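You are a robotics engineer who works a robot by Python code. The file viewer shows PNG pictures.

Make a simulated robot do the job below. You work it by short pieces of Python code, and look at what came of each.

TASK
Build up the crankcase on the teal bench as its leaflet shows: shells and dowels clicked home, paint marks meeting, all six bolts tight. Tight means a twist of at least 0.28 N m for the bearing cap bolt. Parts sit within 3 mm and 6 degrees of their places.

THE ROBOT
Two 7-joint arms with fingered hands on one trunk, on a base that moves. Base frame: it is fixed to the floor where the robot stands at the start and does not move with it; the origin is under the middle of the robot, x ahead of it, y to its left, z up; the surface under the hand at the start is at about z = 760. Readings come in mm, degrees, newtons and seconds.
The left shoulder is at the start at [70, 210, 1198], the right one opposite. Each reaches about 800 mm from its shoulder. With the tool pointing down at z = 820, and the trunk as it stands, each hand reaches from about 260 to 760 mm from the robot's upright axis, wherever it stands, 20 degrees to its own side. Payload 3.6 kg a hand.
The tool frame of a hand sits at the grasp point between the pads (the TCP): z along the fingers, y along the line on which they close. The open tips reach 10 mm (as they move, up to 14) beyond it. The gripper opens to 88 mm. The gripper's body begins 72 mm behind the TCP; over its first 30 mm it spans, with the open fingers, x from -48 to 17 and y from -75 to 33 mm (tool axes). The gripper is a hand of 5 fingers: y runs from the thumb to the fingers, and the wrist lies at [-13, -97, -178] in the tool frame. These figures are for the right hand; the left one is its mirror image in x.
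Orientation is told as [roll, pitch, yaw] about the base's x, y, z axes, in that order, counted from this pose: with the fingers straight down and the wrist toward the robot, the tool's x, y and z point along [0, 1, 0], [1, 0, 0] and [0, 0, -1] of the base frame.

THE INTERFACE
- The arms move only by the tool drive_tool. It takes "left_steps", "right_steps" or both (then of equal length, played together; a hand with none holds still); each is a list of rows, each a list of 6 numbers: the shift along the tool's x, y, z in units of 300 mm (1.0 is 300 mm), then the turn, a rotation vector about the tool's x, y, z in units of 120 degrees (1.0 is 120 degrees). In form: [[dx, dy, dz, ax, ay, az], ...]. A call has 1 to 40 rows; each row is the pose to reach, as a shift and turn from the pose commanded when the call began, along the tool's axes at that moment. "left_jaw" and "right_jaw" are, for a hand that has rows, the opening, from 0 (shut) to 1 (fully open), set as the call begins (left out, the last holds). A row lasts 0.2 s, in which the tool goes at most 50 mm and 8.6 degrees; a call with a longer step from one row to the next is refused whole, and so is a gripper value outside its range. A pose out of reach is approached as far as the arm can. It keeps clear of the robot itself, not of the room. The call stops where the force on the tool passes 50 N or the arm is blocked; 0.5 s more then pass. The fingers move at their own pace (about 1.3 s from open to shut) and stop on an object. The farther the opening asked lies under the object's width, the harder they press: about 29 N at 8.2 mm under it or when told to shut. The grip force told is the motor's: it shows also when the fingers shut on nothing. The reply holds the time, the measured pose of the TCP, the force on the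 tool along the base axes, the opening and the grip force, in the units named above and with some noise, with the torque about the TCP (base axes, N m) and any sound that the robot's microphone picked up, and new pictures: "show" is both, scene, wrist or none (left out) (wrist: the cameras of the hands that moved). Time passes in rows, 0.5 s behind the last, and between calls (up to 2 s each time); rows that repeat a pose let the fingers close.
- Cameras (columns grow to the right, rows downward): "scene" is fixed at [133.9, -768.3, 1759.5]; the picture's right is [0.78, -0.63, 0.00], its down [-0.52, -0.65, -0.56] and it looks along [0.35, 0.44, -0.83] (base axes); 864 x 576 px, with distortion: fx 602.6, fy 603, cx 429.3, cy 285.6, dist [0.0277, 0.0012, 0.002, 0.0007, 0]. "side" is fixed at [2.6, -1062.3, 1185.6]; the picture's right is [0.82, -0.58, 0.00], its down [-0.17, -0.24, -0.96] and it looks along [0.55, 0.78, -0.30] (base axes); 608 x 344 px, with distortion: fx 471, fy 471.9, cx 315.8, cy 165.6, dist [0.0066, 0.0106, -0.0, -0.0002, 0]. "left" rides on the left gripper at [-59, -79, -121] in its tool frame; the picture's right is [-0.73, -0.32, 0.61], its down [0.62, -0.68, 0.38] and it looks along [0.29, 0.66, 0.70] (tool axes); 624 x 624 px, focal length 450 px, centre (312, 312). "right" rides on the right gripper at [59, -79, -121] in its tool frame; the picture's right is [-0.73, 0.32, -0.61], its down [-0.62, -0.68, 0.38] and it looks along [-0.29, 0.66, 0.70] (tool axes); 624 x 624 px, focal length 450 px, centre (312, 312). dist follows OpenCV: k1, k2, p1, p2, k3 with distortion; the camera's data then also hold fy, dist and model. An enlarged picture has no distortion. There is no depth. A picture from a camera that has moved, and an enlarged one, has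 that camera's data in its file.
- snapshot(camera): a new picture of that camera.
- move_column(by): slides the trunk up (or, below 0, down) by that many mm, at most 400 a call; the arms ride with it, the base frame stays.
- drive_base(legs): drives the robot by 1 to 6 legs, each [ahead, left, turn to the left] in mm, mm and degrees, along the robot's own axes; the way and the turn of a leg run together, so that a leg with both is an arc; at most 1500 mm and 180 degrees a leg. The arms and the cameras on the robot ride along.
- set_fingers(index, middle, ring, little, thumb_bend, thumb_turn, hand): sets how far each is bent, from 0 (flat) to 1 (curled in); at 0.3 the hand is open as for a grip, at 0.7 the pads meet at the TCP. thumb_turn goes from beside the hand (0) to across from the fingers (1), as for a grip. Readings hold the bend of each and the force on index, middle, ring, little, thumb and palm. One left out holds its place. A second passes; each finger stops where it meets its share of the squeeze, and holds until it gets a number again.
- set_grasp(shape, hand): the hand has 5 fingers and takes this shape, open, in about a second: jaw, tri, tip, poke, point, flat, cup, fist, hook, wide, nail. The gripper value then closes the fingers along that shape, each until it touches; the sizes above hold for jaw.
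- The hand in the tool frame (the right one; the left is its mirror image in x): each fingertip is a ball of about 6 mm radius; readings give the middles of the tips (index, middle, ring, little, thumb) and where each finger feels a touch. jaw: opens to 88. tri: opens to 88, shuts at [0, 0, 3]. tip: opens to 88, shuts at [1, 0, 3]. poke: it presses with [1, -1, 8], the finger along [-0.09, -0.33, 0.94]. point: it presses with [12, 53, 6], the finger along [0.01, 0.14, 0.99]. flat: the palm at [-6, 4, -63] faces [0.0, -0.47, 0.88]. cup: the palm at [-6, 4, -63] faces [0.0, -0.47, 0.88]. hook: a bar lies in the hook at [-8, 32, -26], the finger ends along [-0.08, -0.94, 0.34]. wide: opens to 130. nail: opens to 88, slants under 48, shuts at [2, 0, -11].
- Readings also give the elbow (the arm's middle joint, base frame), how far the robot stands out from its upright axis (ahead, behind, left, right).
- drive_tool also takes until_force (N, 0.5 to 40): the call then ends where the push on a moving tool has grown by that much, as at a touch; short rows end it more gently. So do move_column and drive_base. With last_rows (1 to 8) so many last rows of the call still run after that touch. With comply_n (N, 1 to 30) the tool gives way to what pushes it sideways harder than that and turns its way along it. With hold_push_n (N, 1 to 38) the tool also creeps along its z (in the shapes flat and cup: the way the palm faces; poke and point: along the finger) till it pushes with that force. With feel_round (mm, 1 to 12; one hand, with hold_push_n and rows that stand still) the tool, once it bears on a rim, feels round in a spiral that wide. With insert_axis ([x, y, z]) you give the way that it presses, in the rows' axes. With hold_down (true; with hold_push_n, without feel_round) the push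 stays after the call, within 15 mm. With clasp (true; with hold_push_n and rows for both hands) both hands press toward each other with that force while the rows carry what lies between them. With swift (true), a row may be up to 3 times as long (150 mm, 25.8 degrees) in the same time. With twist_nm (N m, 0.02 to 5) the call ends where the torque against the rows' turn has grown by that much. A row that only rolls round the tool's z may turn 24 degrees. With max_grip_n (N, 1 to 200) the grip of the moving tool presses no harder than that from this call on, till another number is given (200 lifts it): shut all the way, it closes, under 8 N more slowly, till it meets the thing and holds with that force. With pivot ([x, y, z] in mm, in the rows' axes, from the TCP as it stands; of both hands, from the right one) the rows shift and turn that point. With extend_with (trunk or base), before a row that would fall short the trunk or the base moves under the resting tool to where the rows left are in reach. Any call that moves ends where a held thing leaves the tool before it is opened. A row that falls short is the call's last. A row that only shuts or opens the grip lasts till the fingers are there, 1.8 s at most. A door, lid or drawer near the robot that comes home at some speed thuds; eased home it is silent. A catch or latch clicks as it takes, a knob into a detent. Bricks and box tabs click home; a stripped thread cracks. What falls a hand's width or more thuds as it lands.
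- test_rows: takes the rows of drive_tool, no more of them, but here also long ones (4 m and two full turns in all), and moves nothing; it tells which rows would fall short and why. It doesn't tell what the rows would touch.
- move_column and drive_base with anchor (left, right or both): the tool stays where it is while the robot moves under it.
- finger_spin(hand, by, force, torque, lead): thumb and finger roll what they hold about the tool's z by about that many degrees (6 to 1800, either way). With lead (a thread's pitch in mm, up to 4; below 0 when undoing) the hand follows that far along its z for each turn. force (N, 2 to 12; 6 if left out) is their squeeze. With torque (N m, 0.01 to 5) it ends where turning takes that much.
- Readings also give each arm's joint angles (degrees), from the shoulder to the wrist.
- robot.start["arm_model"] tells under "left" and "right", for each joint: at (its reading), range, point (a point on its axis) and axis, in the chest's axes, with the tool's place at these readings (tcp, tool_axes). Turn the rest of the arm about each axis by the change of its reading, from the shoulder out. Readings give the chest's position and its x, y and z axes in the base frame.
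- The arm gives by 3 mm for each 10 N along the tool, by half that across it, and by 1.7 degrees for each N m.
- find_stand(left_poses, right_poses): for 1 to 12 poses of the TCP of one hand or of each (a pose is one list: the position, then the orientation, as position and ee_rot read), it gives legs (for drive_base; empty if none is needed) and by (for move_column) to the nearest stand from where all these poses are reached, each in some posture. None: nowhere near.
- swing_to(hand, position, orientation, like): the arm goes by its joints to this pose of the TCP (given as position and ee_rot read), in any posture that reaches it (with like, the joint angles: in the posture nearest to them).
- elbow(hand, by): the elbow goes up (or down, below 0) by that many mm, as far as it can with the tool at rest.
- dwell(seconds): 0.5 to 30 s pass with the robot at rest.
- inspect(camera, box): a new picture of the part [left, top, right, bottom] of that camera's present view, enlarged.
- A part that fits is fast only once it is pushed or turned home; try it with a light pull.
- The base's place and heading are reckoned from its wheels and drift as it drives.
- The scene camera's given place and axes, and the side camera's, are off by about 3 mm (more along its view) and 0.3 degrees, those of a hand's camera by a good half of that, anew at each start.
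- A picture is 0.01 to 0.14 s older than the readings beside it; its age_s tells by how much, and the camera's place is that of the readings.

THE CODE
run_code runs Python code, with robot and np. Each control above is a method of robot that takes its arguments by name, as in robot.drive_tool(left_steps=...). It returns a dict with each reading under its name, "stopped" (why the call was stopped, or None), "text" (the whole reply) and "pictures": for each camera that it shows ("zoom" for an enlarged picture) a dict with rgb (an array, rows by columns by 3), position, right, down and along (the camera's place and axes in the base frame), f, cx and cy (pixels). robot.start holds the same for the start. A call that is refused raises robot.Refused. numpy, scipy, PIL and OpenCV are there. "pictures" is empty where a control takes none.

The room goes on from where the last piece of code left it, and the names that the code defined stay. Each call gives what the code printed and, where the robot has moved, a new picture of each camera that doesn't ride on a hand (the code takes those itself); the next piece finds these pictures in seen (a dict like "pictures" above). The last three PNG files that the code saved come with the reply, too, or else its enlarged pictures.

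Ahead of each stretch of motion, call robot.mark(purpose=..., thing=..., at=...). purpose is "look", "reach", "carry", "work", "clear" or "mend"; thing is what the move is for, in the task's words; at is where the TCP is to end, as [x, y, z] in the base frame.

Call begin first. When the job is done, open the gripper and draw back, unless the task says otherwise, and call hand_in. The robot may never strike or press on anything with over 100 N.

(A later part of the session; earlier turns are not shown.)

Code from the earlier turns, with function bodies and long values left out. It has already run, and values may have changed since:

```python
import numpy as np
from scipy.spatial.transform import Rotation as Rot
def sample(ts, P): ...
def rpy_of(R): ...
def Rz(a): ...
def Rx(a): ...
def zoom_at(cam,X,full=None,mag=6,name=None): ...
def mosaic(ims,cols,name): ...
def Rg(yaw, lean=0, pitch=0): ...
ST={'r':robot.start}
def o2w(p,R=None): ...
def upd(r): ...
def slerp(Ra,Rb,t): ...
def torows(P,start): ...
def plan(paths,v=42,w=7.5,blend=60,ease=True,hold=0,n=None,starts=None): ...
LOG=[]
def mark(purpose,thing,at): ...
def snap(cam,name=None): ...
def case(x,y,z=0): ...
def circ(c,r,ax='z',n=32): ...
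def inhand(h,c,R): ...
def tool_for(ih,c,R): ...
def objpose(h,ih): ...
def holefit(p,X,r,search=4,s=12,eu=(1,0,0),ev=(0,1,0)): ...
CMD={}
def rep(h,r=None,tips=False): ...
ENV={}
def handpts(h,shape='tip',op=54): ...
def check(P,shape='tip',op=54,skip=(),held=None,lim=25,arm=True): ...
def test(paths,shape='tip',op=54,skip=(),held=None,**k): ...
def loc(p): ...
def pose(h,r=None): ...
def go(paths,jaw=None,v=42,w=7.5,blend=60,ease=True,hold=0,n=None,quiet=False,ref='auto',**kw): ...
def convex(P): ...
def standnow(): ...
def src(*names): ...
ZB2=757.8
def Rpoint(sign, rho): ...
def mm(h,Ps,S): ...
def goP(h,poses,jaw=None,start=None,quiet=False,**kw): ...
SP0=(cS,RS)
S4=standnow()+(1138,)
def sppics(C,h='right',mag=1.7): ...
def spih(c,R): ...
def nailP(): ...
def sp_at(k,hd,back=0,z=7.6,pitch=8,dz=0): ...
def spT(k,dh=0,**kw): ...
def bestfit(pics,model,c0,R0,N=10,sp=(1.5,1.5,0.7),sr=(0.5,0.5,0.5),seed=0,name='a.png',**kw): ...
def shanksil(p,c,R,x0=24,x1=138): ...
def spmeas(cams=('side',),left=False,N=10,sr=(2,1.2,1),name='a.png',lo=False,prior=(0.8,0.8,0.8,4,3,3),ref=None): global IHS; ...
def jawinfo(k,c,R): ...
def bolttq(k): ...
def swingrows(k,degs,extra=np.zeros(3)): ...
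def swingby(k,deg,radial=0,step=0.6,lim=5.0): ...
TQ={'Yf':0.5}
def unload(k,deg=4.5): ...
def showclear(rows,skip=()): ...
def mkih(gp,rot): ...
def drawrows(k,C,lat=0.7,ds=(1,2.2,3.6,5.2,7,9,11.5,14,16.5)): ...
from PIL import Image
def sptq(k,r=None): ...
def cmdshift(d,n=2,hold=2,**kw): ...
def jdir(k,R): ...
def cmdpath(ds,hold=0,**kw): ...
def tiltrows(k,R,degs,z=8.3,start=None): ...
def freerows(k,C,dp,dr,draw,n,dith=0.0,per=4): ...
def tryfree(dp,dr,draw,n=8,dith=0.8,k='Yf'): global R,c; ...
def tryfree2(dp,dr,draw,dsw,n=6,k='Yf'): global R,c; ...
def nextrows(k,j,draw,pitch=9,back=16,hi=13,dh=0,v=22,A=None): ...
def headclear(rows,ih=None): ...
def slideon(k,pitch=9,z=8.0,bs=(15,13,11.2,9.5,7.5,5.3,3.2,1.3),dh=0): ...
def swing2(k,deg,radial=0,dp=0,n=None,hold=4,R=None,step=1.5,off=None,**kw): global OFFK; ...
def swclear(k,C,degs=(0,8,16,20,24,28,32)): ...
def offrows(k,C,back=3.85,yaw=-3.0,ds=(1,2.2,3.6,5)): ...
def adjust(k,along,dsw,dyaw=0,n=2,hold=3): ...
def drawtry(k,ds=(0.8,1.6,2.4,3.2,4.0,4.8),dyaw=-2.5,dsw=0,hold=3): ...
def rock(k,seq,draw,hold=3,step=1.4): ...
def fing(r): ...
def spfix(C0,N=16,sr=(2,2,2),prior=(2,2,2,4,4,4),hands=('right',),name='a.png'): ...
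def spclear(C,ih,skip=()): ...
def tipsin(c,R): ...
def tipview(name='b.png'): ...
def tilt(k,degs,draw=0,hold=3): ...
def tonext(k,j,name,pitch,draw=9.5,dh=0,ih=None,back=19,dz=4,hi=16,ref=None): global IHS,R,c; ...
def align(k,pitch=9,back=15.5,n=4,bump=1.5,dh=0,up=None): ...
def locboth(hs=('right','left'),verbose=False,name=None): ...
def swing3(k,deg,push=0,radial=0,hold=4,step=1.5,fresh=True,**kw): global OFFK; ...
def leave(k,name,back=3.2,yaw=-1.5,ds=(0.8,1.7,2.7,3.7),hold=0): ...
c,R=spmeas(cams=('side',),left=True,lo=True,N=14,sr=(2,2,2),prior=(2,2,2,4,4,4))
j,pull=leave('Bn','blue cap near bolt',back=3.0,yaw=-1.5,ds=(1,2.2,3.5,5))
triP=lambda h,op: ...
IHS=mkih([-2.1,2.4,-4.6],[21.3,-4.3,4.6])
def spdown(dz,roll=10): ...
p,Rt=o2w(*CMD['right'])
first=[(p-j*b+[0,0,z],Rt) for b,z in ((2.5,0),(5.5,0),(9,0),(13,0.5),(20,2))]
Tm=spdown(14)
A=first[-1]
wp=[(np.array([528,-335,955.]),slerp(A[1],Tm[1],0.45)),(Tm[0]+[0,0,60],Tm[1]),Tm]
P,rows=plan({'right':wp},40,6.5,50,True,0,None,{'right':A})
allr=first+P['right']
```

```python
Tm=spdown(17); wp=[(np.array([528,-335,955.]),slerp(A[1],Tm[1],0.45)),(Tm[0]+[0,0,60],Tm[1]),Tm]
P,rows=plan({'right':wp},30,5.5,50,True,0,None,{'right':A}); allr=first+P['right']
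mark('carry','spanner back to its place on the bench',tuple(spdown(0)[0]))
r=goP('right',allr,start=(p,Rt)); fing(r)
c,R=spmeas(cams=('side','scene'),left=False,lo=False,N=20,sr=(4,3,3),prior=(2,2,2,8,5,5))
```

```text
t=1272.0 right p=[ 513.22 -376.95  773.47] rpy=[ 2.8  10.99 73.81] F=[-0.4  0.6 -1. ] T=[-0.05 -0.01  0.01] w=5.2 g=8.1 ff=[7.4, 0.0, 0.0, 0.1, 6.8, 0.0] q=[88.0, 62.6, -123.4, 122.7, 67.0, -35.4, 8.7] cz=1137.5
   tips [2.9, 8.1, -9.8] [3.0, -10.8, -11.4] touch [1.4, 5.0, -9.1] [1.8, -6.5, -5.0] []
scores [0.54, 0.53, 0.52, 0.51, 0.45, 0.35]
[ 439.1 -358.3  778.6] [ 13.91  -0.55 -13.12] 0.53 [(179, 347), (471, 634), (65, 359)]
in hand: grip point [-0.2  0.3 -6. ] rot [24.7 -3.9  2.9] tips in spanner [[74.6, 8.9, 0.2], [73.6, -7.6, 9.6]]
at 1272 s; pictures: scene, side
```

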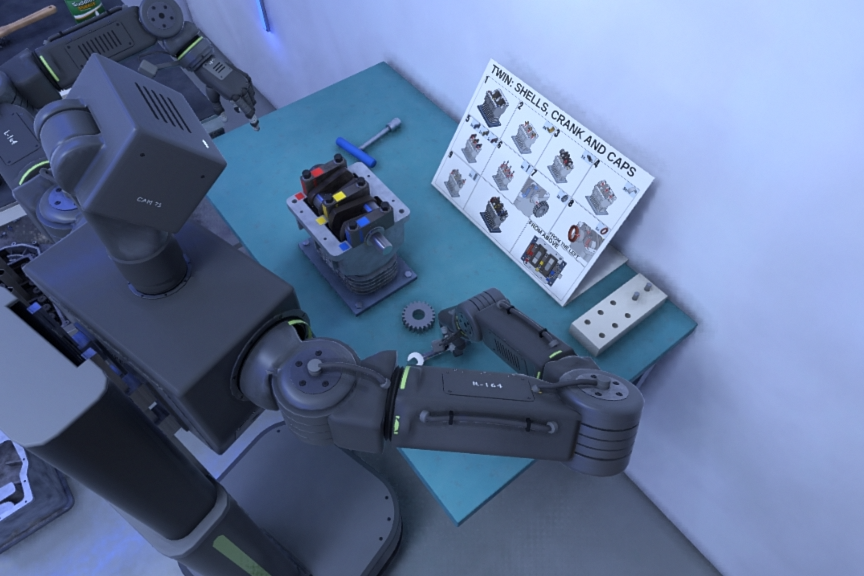

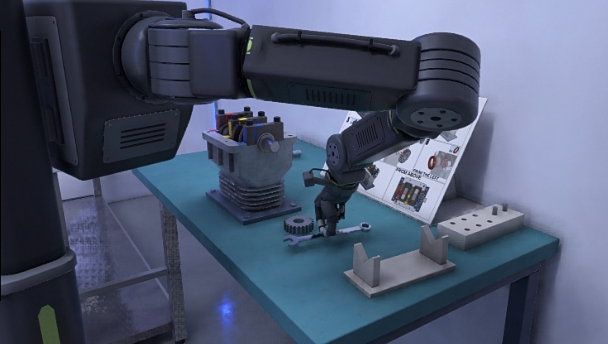

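```python
p,Rt=pose('right'); Tf=spdown(-1.5,roll=16)
rows=[(p+(Tf[0]-p)*s,slerp(Rt,Tf[1],min(1,s*1.5))) for s in (0.22,0.42,0.58,0.7,0.79,0.86,0.93,1.0)]
r=goP('right',rows,until_force=2.8); fing(r)
c,R=spmeas(cams=('side','scene'),left=False,lo=False,N=20,sr=(5,2,2),prior=(2,2,2,10,5,5))
```

```text
t=1274.3 right p=[ 516.09 -375.1   758.84] rpy=[ 2.99  8.4  75.51] F=[-0.4  0.6  0.3] T=[0.01 0.   0.  ] w=5.7 g=7.7 ff=[6.9, 0.0, 0.0, 0.1, 7.2, 0.0] q=[85.3, 62.2, -123.8, 120.0, 67.6, -30.3, 4.5] cz=1137.5
   >> stopped in row 8 (right hand): the force on the tool changed by as much as was asked; the commanded pose now lies on the row's line, as far along as the tool got
   tips [3.2, 8.7, -8.2] [3.0, -11.4, -11.7] touch [3.5, 6.6, -8.7] [1.1, -5.9, -6.7] ["stopped in row 8 (right hand): the force on the tool changed by as much as was asked; the commanded pose now lies on the row's line, as far along as the tool got"]
scores [0.58, 0.58, 0.58, 0.58, 0.55, 0.54]
[ 441.6 -358.5  761.9] [  3.39  -0.35 -10.45] 0.57 [(188, 357), (472, 624), (108, 348)]
in hand: grip point [-0.3  2.3 -3.9] rot [11.6 -3.9  4. ] tips in spanner [[74.2, 7.4, 3.1], [73.3, -11.5, 10.6]]
at 1274 s; pictures: scene, side
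```

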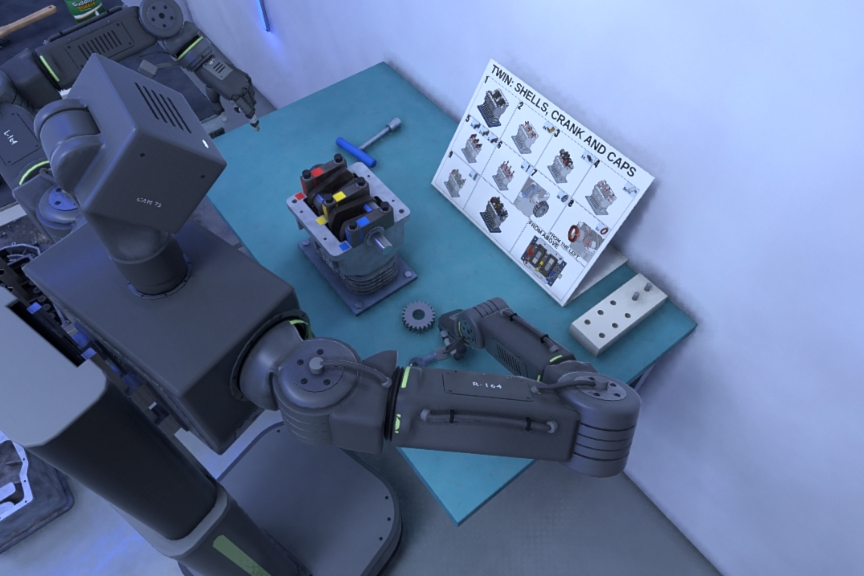

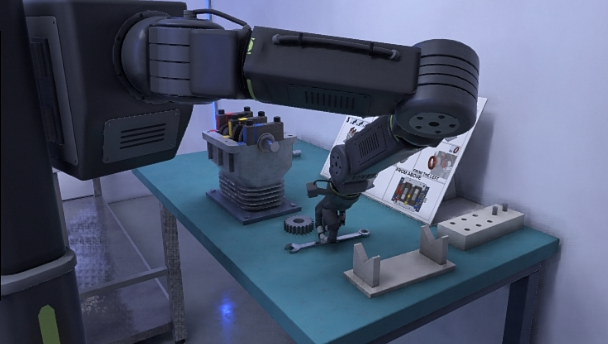

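```python
print(standnow(), ST['r']['trunk travel left (down, up)'] if 'trunk travel left (down, up)' in ST['r'] else '')
GEAR0=np.array([506.5,-281.9,767.3])
for zc in (1138,1200,1260,1320,1380):
    S=(S4[0],S4[1],S4[2],zc)
    pk=[round(float(mm('right',[(GEAR0+[0,0,4],Rg(y)),(GEAR0+[0,0,60],Rg(y))],S))) for y in (20,40,60,80,100)]
    pl=[round(float(mm('right',[(case(0,y,0),Rpoint(1,rho)) for y in (-101,-150)],S))) for rho in (-30,0,30,60,90,120,150,180)]
    sl=[round(float(mm('left',[(case(0,y,0),Rpoint(-1,rho)) for y in (97,135)],S))) for rho in (-30,0,30,60,90,120)]
    sp=[round(float(mm('left',[(np.array([567,98,768.]),Rg(y))],S))) for y in (-60,-40,-20,0,20)]
    print(zc,'gear pick',pk,'place',pl,'| seal pick',sp,'place',sl)
```

```text
(np.float64(105.24331066475601), np.float64(-284.7497396040337), np.float64(14.589617842771245)) [-673.0, 267.0]
1138 gear pick [8, 8, 12, 18, 25] place [20, 9, 2, 1, 8, 19, 30, 20] | seal pick [36, 46, 50, 44, 32] place [14, 29, 26, 28, 13, -7]
1200 gear pick [10, 16, 19, 25, 31] place [32, 20, 12, 10, 15, 25, 35, 17] | seal pick [37, 50, 55, 49, 37] place [6, 25, 25, 29, 15, -5]
1260 gear pick [12, 25, 28, 33, 40] place [44, 33, 23, 19, 23, 33, 33, 13] | seal pick [36, 51, 60, 54, 41] place [-4, 19, 23, 27, 16, -6]
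1320 gear pick [24, 33, 39, 44, 50] place [33, 47, 36, 31, 34, 44, 30, 7] | seal pick [-30, 36, 51, 60, 48] place [-30, 9, 23, 23, 15, -11]
1380 gear pick [33, 40, 53, 56, 52] place [20, 48, 50, 44, 46, 49, 25, -2] | seal pick [-30, -30, -30, 35, 41] place [-30, -30, 16, 18, 9, -30]
at 1274 s; pictures: none, as the robot has not moved
```

```python
p,Rt=o2w(*CMD['right']); Rp=Rg(76); Hov=(GEAR0+[0,-2,44],Rp)
first=[(p+[0,0,z],Rt) for z in (0.3,1,3.5,9,18)]
wp=[(np.array([512,-335,808.]),slerp(Rt,Rp,0.6)),Hov]
P,rows=plan({'right':wp},30,6,40,True,0,None,{'right':first[-1]}); allr=first+P['right']
check({'right':allr[4:]},'tip',24,skip=('bench',)); check({'right':[Hov,(GEAR0+[0,0,4],Rp)]},'tri',80,skip=('bench','gear'))
mark('clear','let go of the spanner',tuple(first[-1][0]))
r=goP('right',first,jaw=24/88,start=(p,Rt)); fing(r)
mark('reach','gear',tuple(GEAR0+[0,0,4]))
r=goP('right',P['right'],start=o2w(*CMD['right']))
r=upd(robot.set_grasp(shape='tri',hand='right')); print(r['right_fingertips'],r['right_gripper_width'])
f=snap('right'); a=loc(zoom_at('right',GEAR0,f,2.2)); b=zoom_at('side',GEAR0,None,6); s_=zoom_at('scene',GEAR0,None,6)
mosaic([Image.fromarray(q['rgb']) for q in (a,b,s_)],3,'a.png')
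```

```text
right hand clearance {'gear': (16.9, 3, (0, 18, 3))} 
   arm (min,max over elbow, row) {} 
   margins [22, 21, 19, 18, 17, 17, 17]
right hand clearance {'plate': (22.9, 1, (7, 46, 3))} 
   arm (min,max over elbow, row) {} 
   margins [17, 22]
t=1276.6 right p=[ 515.39 -374.8   776.7 ] rpy=[ 2.9   8.39 75.85] F=[0.4 0.2 0. ] T=[-0.01  0.02  0.02] w=24.6 g=0.0 ff=[0.0, 0.0, 0.0, 0.1, 0.0, 0.1] q=[87.7, 63.7, -123.1, 122.2, 70.2, -32.6, 2.9] cz=1137.5
   tips [1.9, 17.7, -10.8] [1.9, -17.6, -12.2] touch None None []
t=1278.2 right p=[ 506.45 -284.01  810.54] rpy=[ 0.03  0.14 76.12] F=[ 0.2 -0.3  0.9] T=[-0.01  0.04 -0.02] w=24.6 g=0.0 ff=[0.0, 0.1, 0.0, 0.1, 0.0, 0.0] q=[82.1, 54.8, -112.5, 126.6, 52.3, -35.1, 25.1] cz=1137.5
[[7.0, 46.9, 3.0], [-8.6, 46.3, 4.7], [-20.5, -5.5, -47.6], [-30.0, -6.9, -51.6], [1.6, -49.7, 1.3]] 84.3
at 1279 s; pictures: scene, side
```

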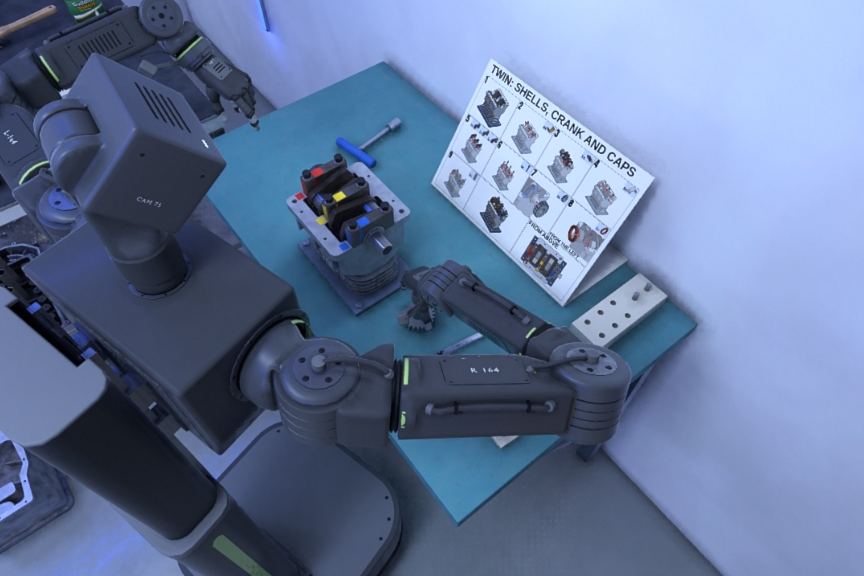

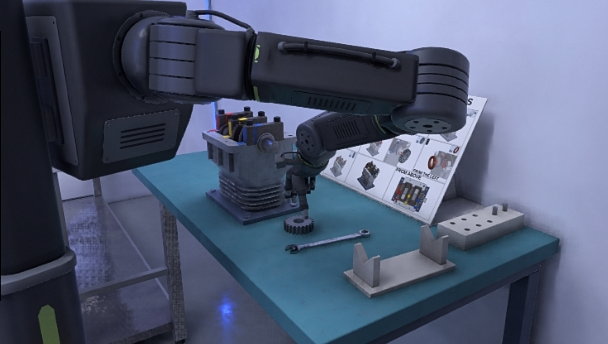

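```python
import os
print(os.getcwd(),[(f_,os.path.getsize(f_)) for f_ in ('a.png','b.png')]); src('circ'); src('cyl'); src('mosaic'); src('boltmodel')
Image.fromarray(a['rgb']).save('c.png')
```

```text
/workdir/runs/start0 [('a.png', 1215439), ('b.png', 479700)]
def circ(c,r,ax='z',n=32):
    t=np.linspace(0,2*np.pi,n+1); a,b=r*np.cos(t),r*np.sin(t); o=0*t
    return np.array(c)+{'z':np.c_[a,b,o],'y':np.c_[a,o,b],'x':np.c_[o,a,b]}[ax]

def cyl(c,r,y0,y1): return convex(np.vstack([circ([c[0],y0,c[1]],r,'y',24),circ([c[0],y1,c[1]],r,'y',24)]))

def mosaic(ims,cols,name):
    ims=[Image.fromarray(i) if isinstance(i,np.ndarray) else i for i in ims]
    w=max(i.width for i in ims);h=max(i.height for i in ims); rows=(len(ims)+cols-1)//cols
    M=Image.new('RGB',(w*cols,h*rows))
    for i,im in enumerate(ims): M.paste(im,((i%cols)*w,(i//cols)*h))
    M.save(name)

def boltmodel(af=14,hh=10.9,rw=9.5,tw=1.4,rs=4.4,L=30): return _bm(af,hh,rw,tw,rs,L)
at 1279 s; pictures: c.png
```

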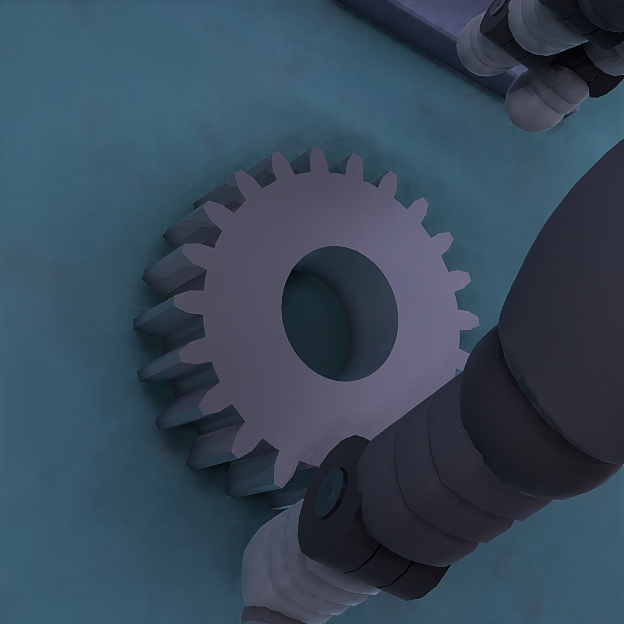

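```python
from scipy.optimize import least_squares
ZG=ZB2+18
def gearprof(pic,c0,Rg_=np.eye(3),r0=22,r1=35):
    th=np.radians(np.arange(0,360,0.5)); rr=np.arange(r0,r1,0.1); X=c0+(np.c_[np.cos(th),np.sin(th),0*th]@Rg_.T)[:,None,:]*rr[None,:,None]
    return th,rr,sample([pic],X)
X,q,im=holefit(a,np.array([506.5,-281.9,ZG]),12.1,5); print(X,q)
for r_ in (11.8,12.0,12.2,12.4,12.6): print(r_,holefit(a,X,r_,1)[:2])
th,rr,I=gearprof(a,X); Image.fromarray(np.clip(I.transpose(1,0,2)*1.8,0,255).astype('uint8')).resize((1440,390)).save('c.png')
```

```text
[ 507.9  -283.25  775.8 ] 7.342198132286214
11.8 (array([ 507.55, -282.65,  775.8 ]), np.float64(1.5727618059932262))
12.0 (array([ 507.7 , -282.85,  775.8 ]), np.float64(1.7134849683498283))
12.2 (array([ 508.05, -283.05,  775.8 ]), np.float64(2.721695711665363))
12.4 (array([ 508.1 , -283.05,  775.8 ]), np.float64(4.192072835294416))
12.6 (array([ 508.35, -282.95,  775.8 ]), np.float64(2.4949557256389436))
at 1279 s; pictures: c.png
```

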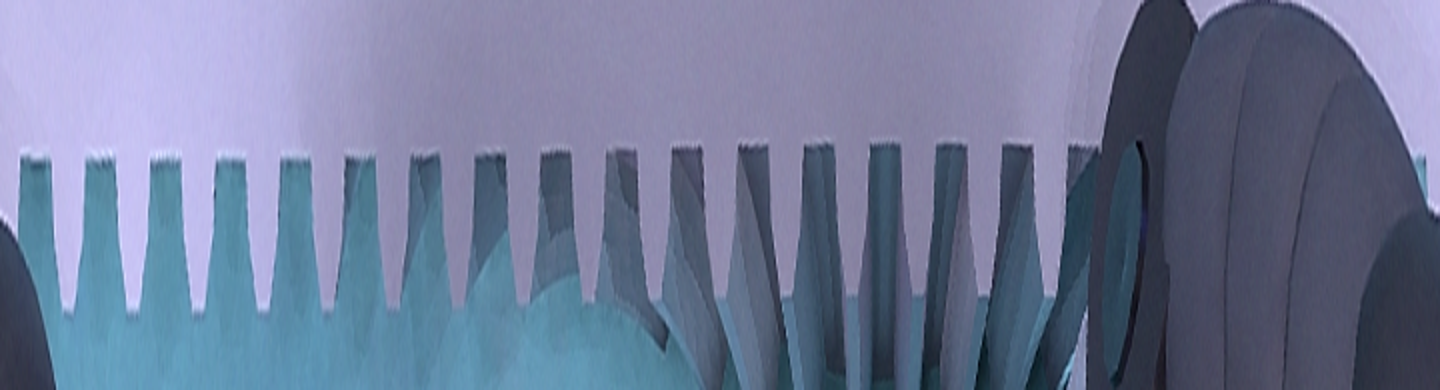

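```python
GC0=np.array([508.1,-283.05,ZB2+9]); Rp=Rg(74.3); Tg=(GC0+[0,0,6.3]+Rp[:,1]*1.0,Rp); p,Rt=pose('right')
rows=[(p+(Tg[0]-p)*np.array([min(1,s*1.8),min(1,s*1.8),s]),slerp(Rt,Rp,min(1,s*2))) for s in (0.12,0.32,0.54,0.74,0.89,0.97,1)]
r=goP('right',rows,jaw=75/88,until_force=3.5); print(r['right_fingertips'],r['right_finger forces'])
def gearmodel(p,c,R,rb=12.4):
    ln=[circ([0,0,9],rb),circ([0,0,-9],rb)]; pts=[]
    for k in range(22):
        a0=k*360/22
        for da,r_ in ((-4.4,27),(-3.7,29.5),(-1.6,32.05),(1.6,32.05),(3.7,29.5),(4.4,27)): pts.append([r_*np.cos(np.radians(a0+da)),r_*np.sin(np.radians(a0+da)),9])
    pts=np.array(pts+[pts[0]]); ln.append(pts)
    for k in range(22):
        for da in(-1.6,1.6):
            a0=np.radians(k*360/22+da); ln.append(np.array([[32.05*np.cos(a0),32.05*np.sin(a0),z] for z in(-9,9)]))
    return ln,GSOL
GSOL=[]
for k in range(11):
    a_=np.radians([k*360/11,(k+1)*360/11]); GSOL.append(convex(np.array([[r_*np.cos(t),r_*np.sin(t),z] for r_ in(13.2,26.8) for t in a_ for z in(-8.9,8.9)])))
for k in range(22):
    GSOL.append(convex(np.array([[r_*np.cos(np.radians(k*360/22+da)),r_*np.sin(np.radians(k*360/22+da)),z] for da,r_ in((-4.2,26),(4.2,26),(-1.4,31.8),(1.4,31.8)) for z in(-8.9,8.9)])))
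f=snap('right'); a=loc(zoom_at('right',GC0,f,1.7)); b=zoom_at('side',GC0,None,6)
cg,Rgear,s,n=bestfit([a,b],gearmodel,GC0,Rz(17),N=4,sp=(0.7,0.7,0.5),sr=(0.1,0.1,0.5),prior=(2,2,2,0.3,0.3,2),hands=('right',),name='c.png',gain=1.8,win=(1.5,1.0,0.6))
print(cg,Rot.from_matrix(Rgear).as_euler('xyz',degrees=True),s,n); p,Rt=pose('right'); print('in tool',Rt.T@(cg-p))
```

```text
t=1281.4 right p=[ 508.21 -281.69  773.94] rpy=[ 0.01 -0.16 74.37] F=[0.  0.4 0.1] T=[ 0.   -0.03  0.01] w=76.5 g=0.0 ff=[0.1, 0.0, 0.1, 0.0, 0.1, 0.0] q=[75.8, 52.7, -112.5, 122.3, 43.7, -32.7, 30.0] cz=1138.6
[[6.9, 43.1, 2.5], [-6.8, 43.7, 3.8], [-20.5, -5.5, -47.6], [-30.9, -6.9, -51.6], [-0.2, -44.0, 3.1]] [0.1, 0.0, 0.1, 0.0, 0.1, 0.0]
scores [0.5, 0.5, 0.5, 0.33]
[ 509.05 -281.71  766.85] [ 0.38 -0.01 16.63] 0.4936126751597496 [(600, 789), (220, 862)]
in tool [-0.82  0.19  7.09]
at 1281 s; pictures: scene, side, c.png
```

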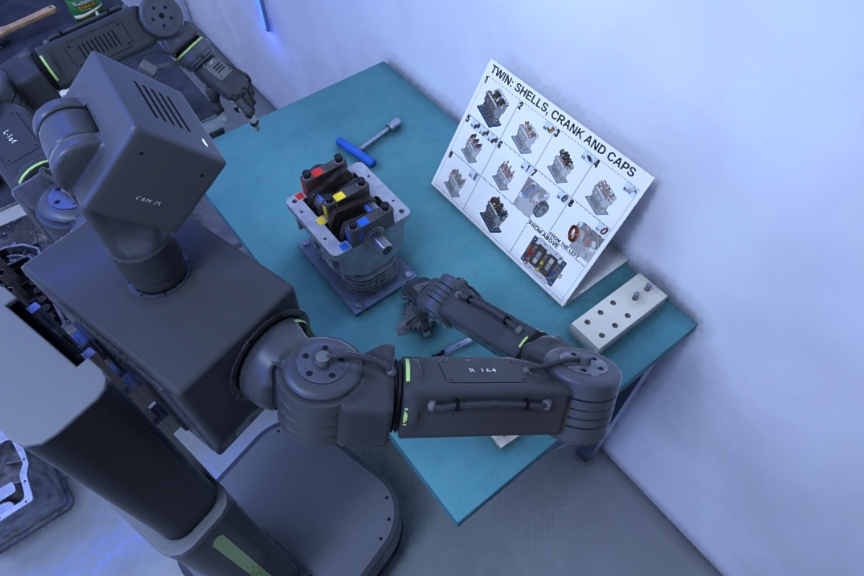

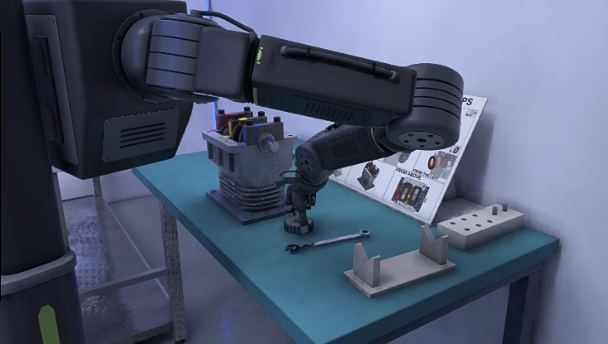

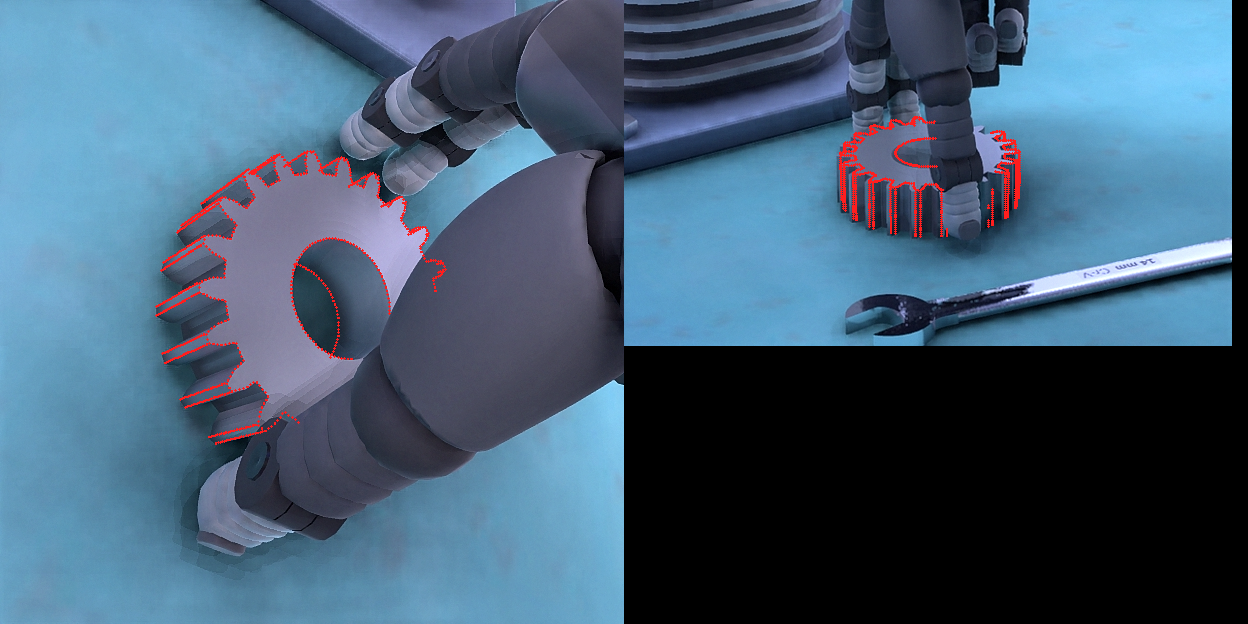

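```python
p,Rt=pose('right'); d=Rt@np.array([-0.7,0.5,2.0])
r=cmdpath([d*0.6,d],hold=3,right_jaw=0.0,max_grip_n=15); rep('right'); print(r['right_fingertips'],r.get('right_touch'))
def gearmeas(C0,cams=('side',),name='c.png',N=6,sp=(0.8,0.8,0.6),sr=(1,1,1.5),prior=(2,2,2,3,3,4),mag=1.7):
    f=snap('right'); pics=[loc(zoom_at('right',C0[0],f,mag))]+[zoom_at(cm,C0[0],None,6) for cm in cams]
    cg,Rr,s,n=bestfit(pics,gearmodel,*C0,N=N,sp=sp,sr=sr,prior=prior,hands=('right',),name=name,gain=1.8,win=(2.0,1.3,0.9,0.6))
    ih=inhand('right',cg,Rr); print(cg.round(1),'score',round(s,2),n,'in tool',ih[0].round(2),'axis in tool',ih[1][:,2].round(3)); return cg,Rr,ih
cg,Rgear,IHGR=gearmeas((cg,Rgear))
```

```text
t=1283.0 right p=[ 508.9  -282.28  771.23] rpy=[-0.06 -0.18 74.36] F=[-0.4 -1.2  1.4] T=[ 0.01  0.03 -0.05] w=59.9 g=15.3 ff=[4.9, 5.1, 0.0, 0.0, 10.9, 0.1] q=[75.5, 52.6, -112.5, 121.9, 43.4, -32.5, 30.0] cz=1138.6
[[7.3, 29.8, 3.8], [-8.3, 30.0, 3.5], [-21.0, -6.9, -47.7], [-31.6, -7.0, -53.0], [0.0, -38.8, 2.9]] [[6.7, 26.4, 3.9], [-6.0, 26.6, 3.0], None, None, [0.0, -34.9, 0.9]]
scores [0.5, 0.49, 0.47, 0.37, 0.36, 0.31]
[ 507.6 -281.9  766.5] score 0.51 [(127, 710), (672, 855)] in tool [1.41 0.03 4.75] axis in tool [ 0.  0. -1.]
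at 1283 s; pictures: scene, side, c.png
```

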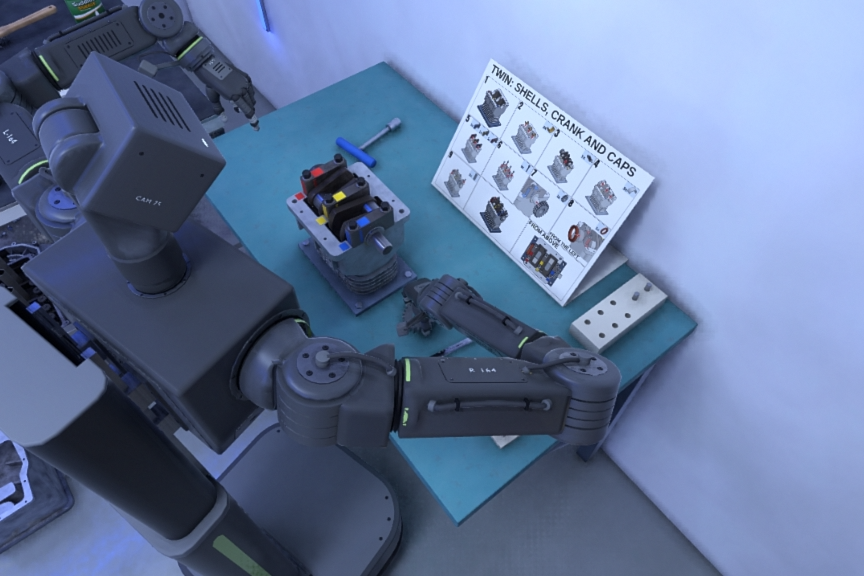

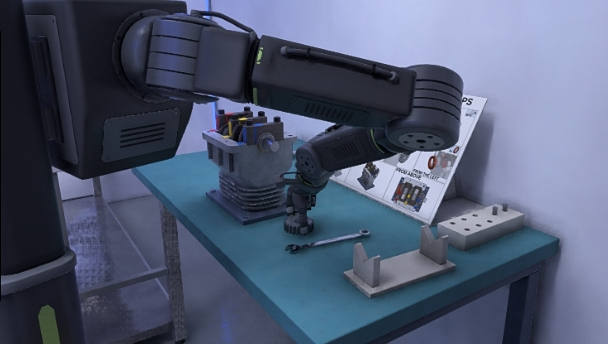

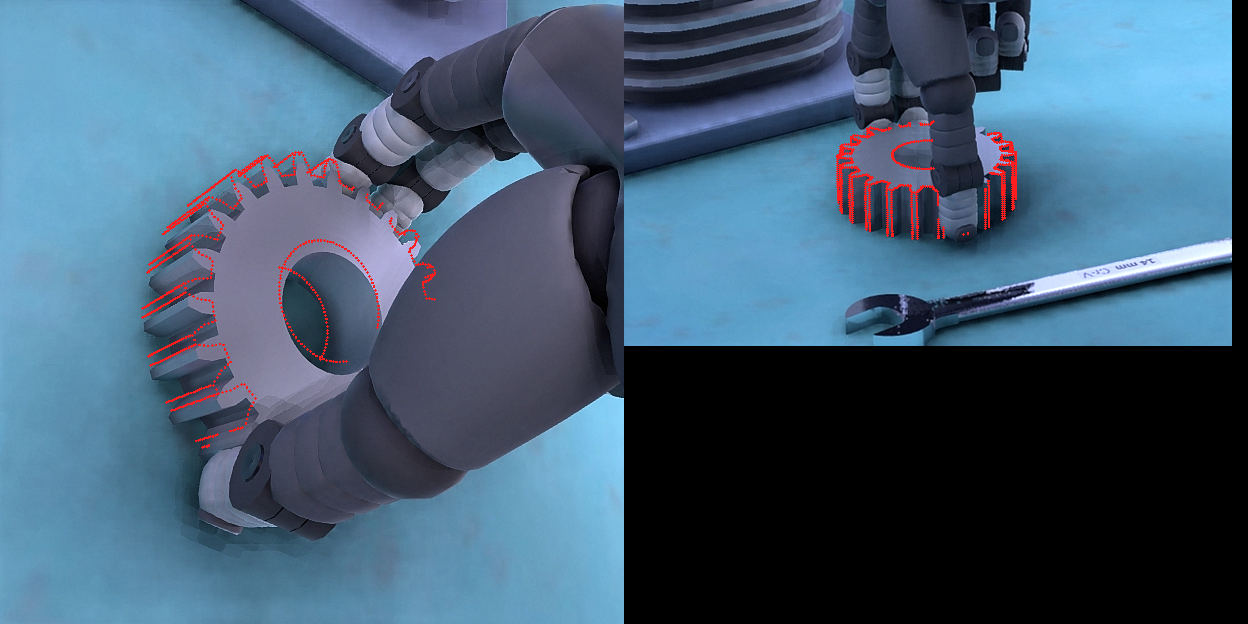

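```python
IHGR=(np.array([0.6,-3.5,4.6]),IHGR[1])
Tp=tool_for(IHGR,case(0,-98,0),Rpoint(1,0)@IHGR[1])
mark('carry','gear onto the crank nose',tuple(Tp[0]))
r=upd(robot.move_column(by=160,anchor='left')); LOG.append(r['text']); CMD.pop('right',None); CMD.pop('left',None); rep('right'); rep('left'); print(r['stopped'],r['right_fingertips'],r.get('right_touch'))
cg,Rgear,IHGR=gearmeas(objpose('right',IHGR),N=12,sp=(1.2,1.2,1))
```

```text
t=1286.0 right p=[ 508.73 -281.42  930.98] rpy=[-0.01 -0.18 74.4 ] F=[-0.3 -0.4 -2.9] T=[0.03 0.04 0.03] w=58.8 g=15.2 ff=[6.7, 6.3, 0.1, 0.1, 12.7, 0.1] q=[76.5, 52.7, -113.1, 122.4, 43.7, -32.5, 30.3] cz=1295.2
t=1286.0 left p=[ 424.96  140.75 1008.41] rpy=[  0.14  -4.76 -63.59] F=[-0.1  0.3  0.4] T=[0.01 0.   0.  ] w=57.4 g=0.0 ff=[0.1, 0.0, 0.1, 0.0, 0.1, 0.0] q=[73.3, 82.5, -92.7, 101.4, 127.3, -55.2, -78.7] cz=1295.2
None [[7.3, 29.8, 3.8], [-8.3, 30.0, 3.5], [-21.1, -3.4, -54.8], [-31.7, -5.4, -58.6], [0.0, -38.8, 2.9]] [[6.6, 25.2, 4.0], [-5.6, 27.1, 3.1], None, None, [-0.5, -34.0, 2.2]]
scores [0.56, 0.54, 0.54, 0.54, 0.54, 0.54]
[ 506.8 -283.   926.8] score 0.56 [(184, 707), (701, 852)] in tool [ 1.4  -2.07  4.19] axis in tool [-0.    0.01 -1.  ]
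at 1286 s; pictures: scene, side, c.png
```

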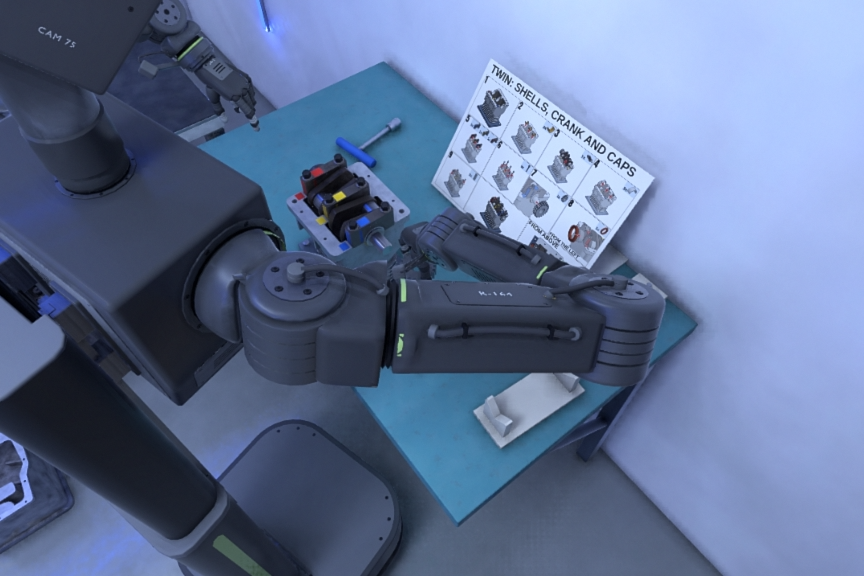

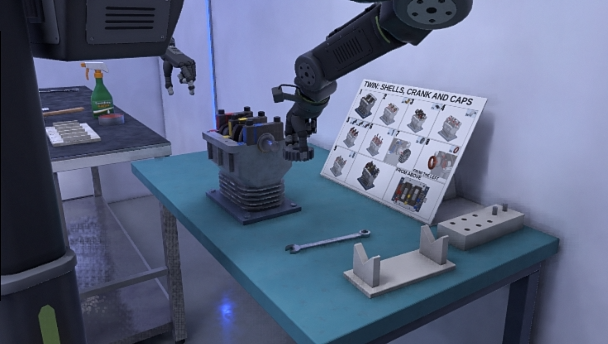

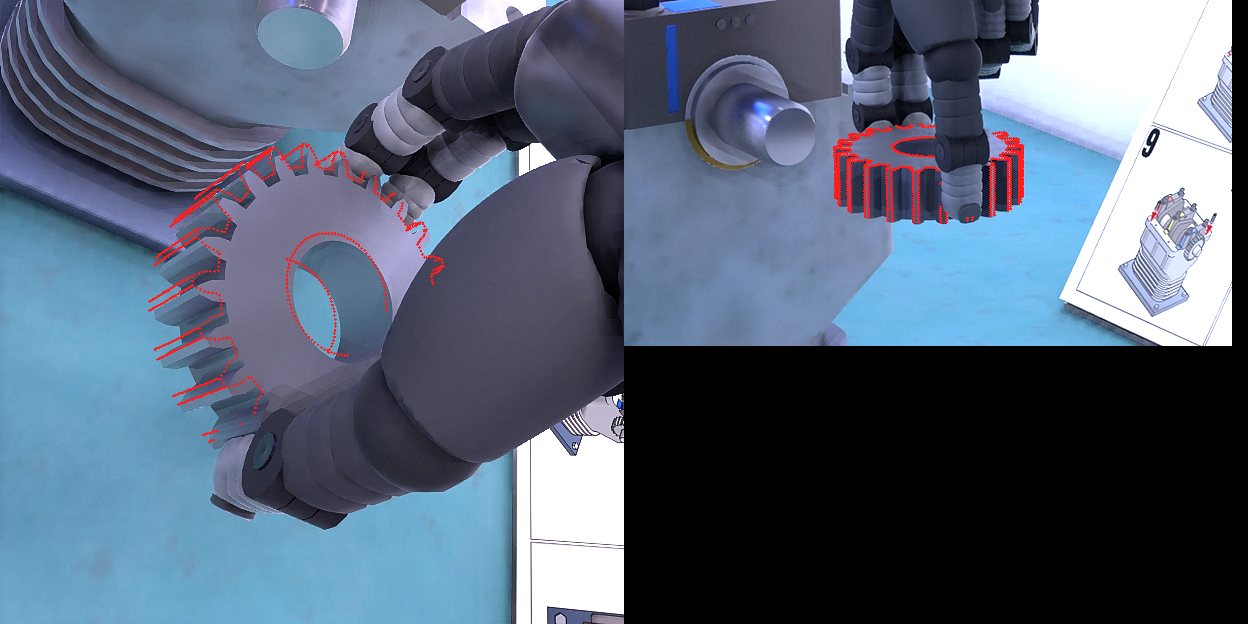

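```python
cg,Rgear,IHGR=gearmeas(objpose('right',(np.array([0,-3.3,4.6]),IHGR[1])),cams=(),N=14,sp=(1,1,1),sr=(0.7,0.7,1.5),prior=(2,2,2,2,2,4))
S5=(S4[0],S4[1],S4[2],1295.)
def gear_at(y,rho=0,d=(0,0)):
    Rt=Rpoint(1,rho); ax=IHGR[1][:,2]; ax=ax*np.sign(ax[2]); Q=Rot.align_vectors([[0,0,1.]],[ax])[0].as_matrix(); Rt=Rt@Q
    return case(d[0],y,d[1])-Rt@IHGR[0],Rt
GEARP=np.array([[r_*np.cos(t),r_*np.sin(t)-3.3,4.6+z,1] for r_ in(20,31.5) for t in np.linspace(0,2*np.pi,16,endpoint=False) for z in(-8,8)])
ENV.pop('gear',None); ENV['spanner']=(SP0[0]+SP0[1]@[80,0,0],SP0[1],np.array([96,15,4.6]))
for rho in (-15,0,20):
    T=gear_at(-152,rho); p,Rt=pose('right'); P=test({'right':[(np.array([500,-290,929.]),slerp(Rt,T[1],0.6)),T]},'tri',60,held={'right':GEARP},w=6.5)
```

```text
scores [0.82, 0.82, 0.82, 0.82, 0.82, 0.82]
[ 508.2 -284.2  927. ] score 0.82 [(574, 688)] in tool [-0.2  -2.82  3.98] axis in tool [-0.    0.01 -1.  ]
19 rows: ['every row is in reach']
right hand clearance {'nose': (16.5, 18, (18, -10, 12))} 
   arm (min,max over elbow, row) {} 
   margins [22, 23, 23, 24, 26, 27, 28, 30, 32, 33, 35, 37, 38, 40, 42, 44, 45, 46, 47]
20 rows: ['every row is in reach']
right hand clearance {'nose': (16.4, 19, (14, -17, 12))} 
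   arm (min,max over elbow, row) {} 
   margins [22, 23, 24, 24, 25, 27, 28, 29, 30, 31, 32, 33, 35, 36, 37, 38, 39, 39, 40, 40]
21 rows: ['every row is in reach']
right hand clearance {'nose': (16.4, 20, (7, -21, 12))} 
   arm (min,max over elbow, row) {} 
   margins [22, 23, 24, 25, 25, 26, 27, 28, 29, 29, 30, 31, 31, 32, 32, 32, 32, 33, 33, 33, 33]
at 1286 s; pictures: scene, side, c.png
```

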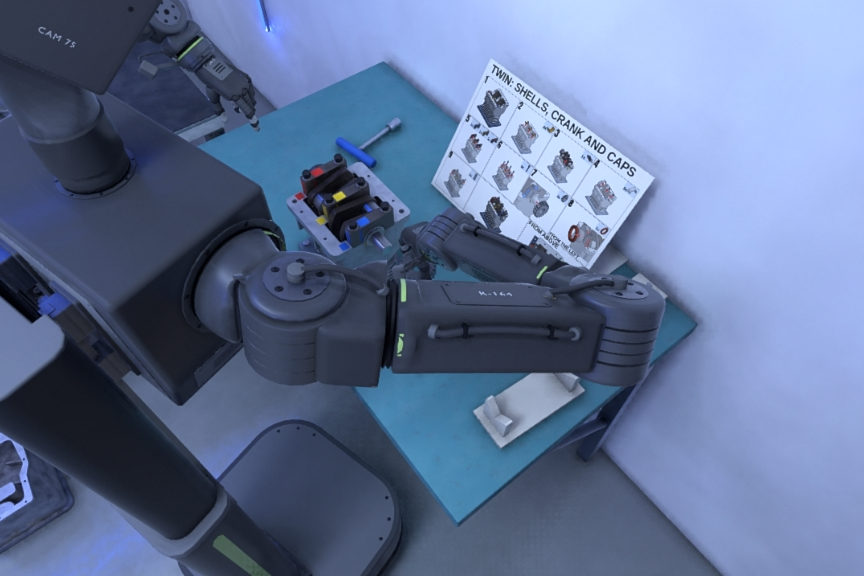

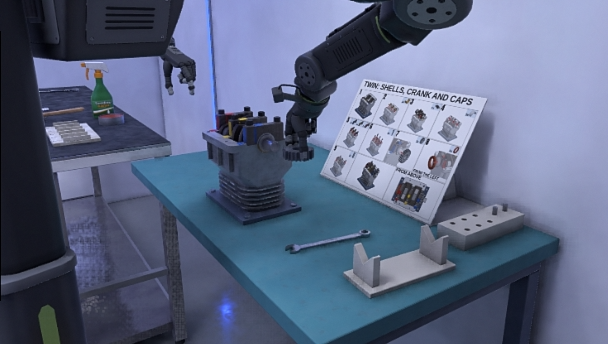

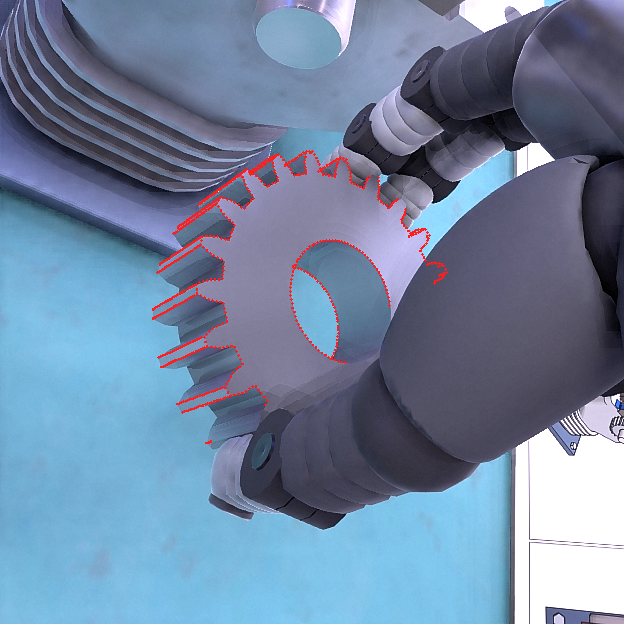

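```python
RHO=0; T=gear_at(-152,RHO); p,Rt=pose('right')
r=go({'right':[(np.array([500,-290,929.]),slerp(Rt,T[1],0.6)),T]},w=6.5); print(r['right_fingertips'],r.get('right_touch'))
cg,Rgear,IHGR=gearmeas(objpose('right',IHGR),cams=(),N=14,sp=(1,1,1),sr=(1.5,1.5,2),prior=(3,3,3,4,4,6),name='b.png',mag=1.0)
b=zoom_at('side',case(0,-130,0),None,6); s_=zoom_at('scene',case(0,-130,0),None,6); mosaic([b['rgb'],s_['rgb']],2,'c.png')
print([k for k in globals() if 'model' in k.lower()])
```

```text
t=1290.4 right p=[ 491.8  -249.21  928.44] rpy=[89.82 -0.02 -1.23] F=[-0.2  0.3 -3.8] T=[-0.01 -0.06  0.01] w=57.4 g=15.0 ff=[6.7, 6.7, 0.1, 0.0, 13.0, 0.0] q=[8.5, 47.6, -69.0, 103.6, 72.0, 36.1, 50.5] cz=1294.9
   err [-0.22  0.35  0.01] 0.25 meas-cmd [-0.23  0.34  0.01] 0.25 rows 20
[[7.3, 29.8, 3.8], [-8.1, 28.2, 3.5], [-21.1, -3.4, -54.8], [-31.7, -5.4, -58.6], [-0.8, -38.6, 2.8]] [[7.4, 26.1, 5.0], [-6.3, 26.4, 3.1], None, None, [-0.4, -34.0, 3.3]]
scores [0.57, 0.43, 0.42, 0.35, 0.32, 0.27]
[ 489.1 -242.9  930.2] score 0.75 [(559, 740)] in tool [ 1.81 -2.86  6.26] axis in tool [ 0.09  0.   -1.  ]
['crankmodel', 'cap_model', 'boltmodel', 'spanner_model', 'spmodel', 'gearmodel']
at 1290 s; pictures: scene, side, b.png, c.png
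```

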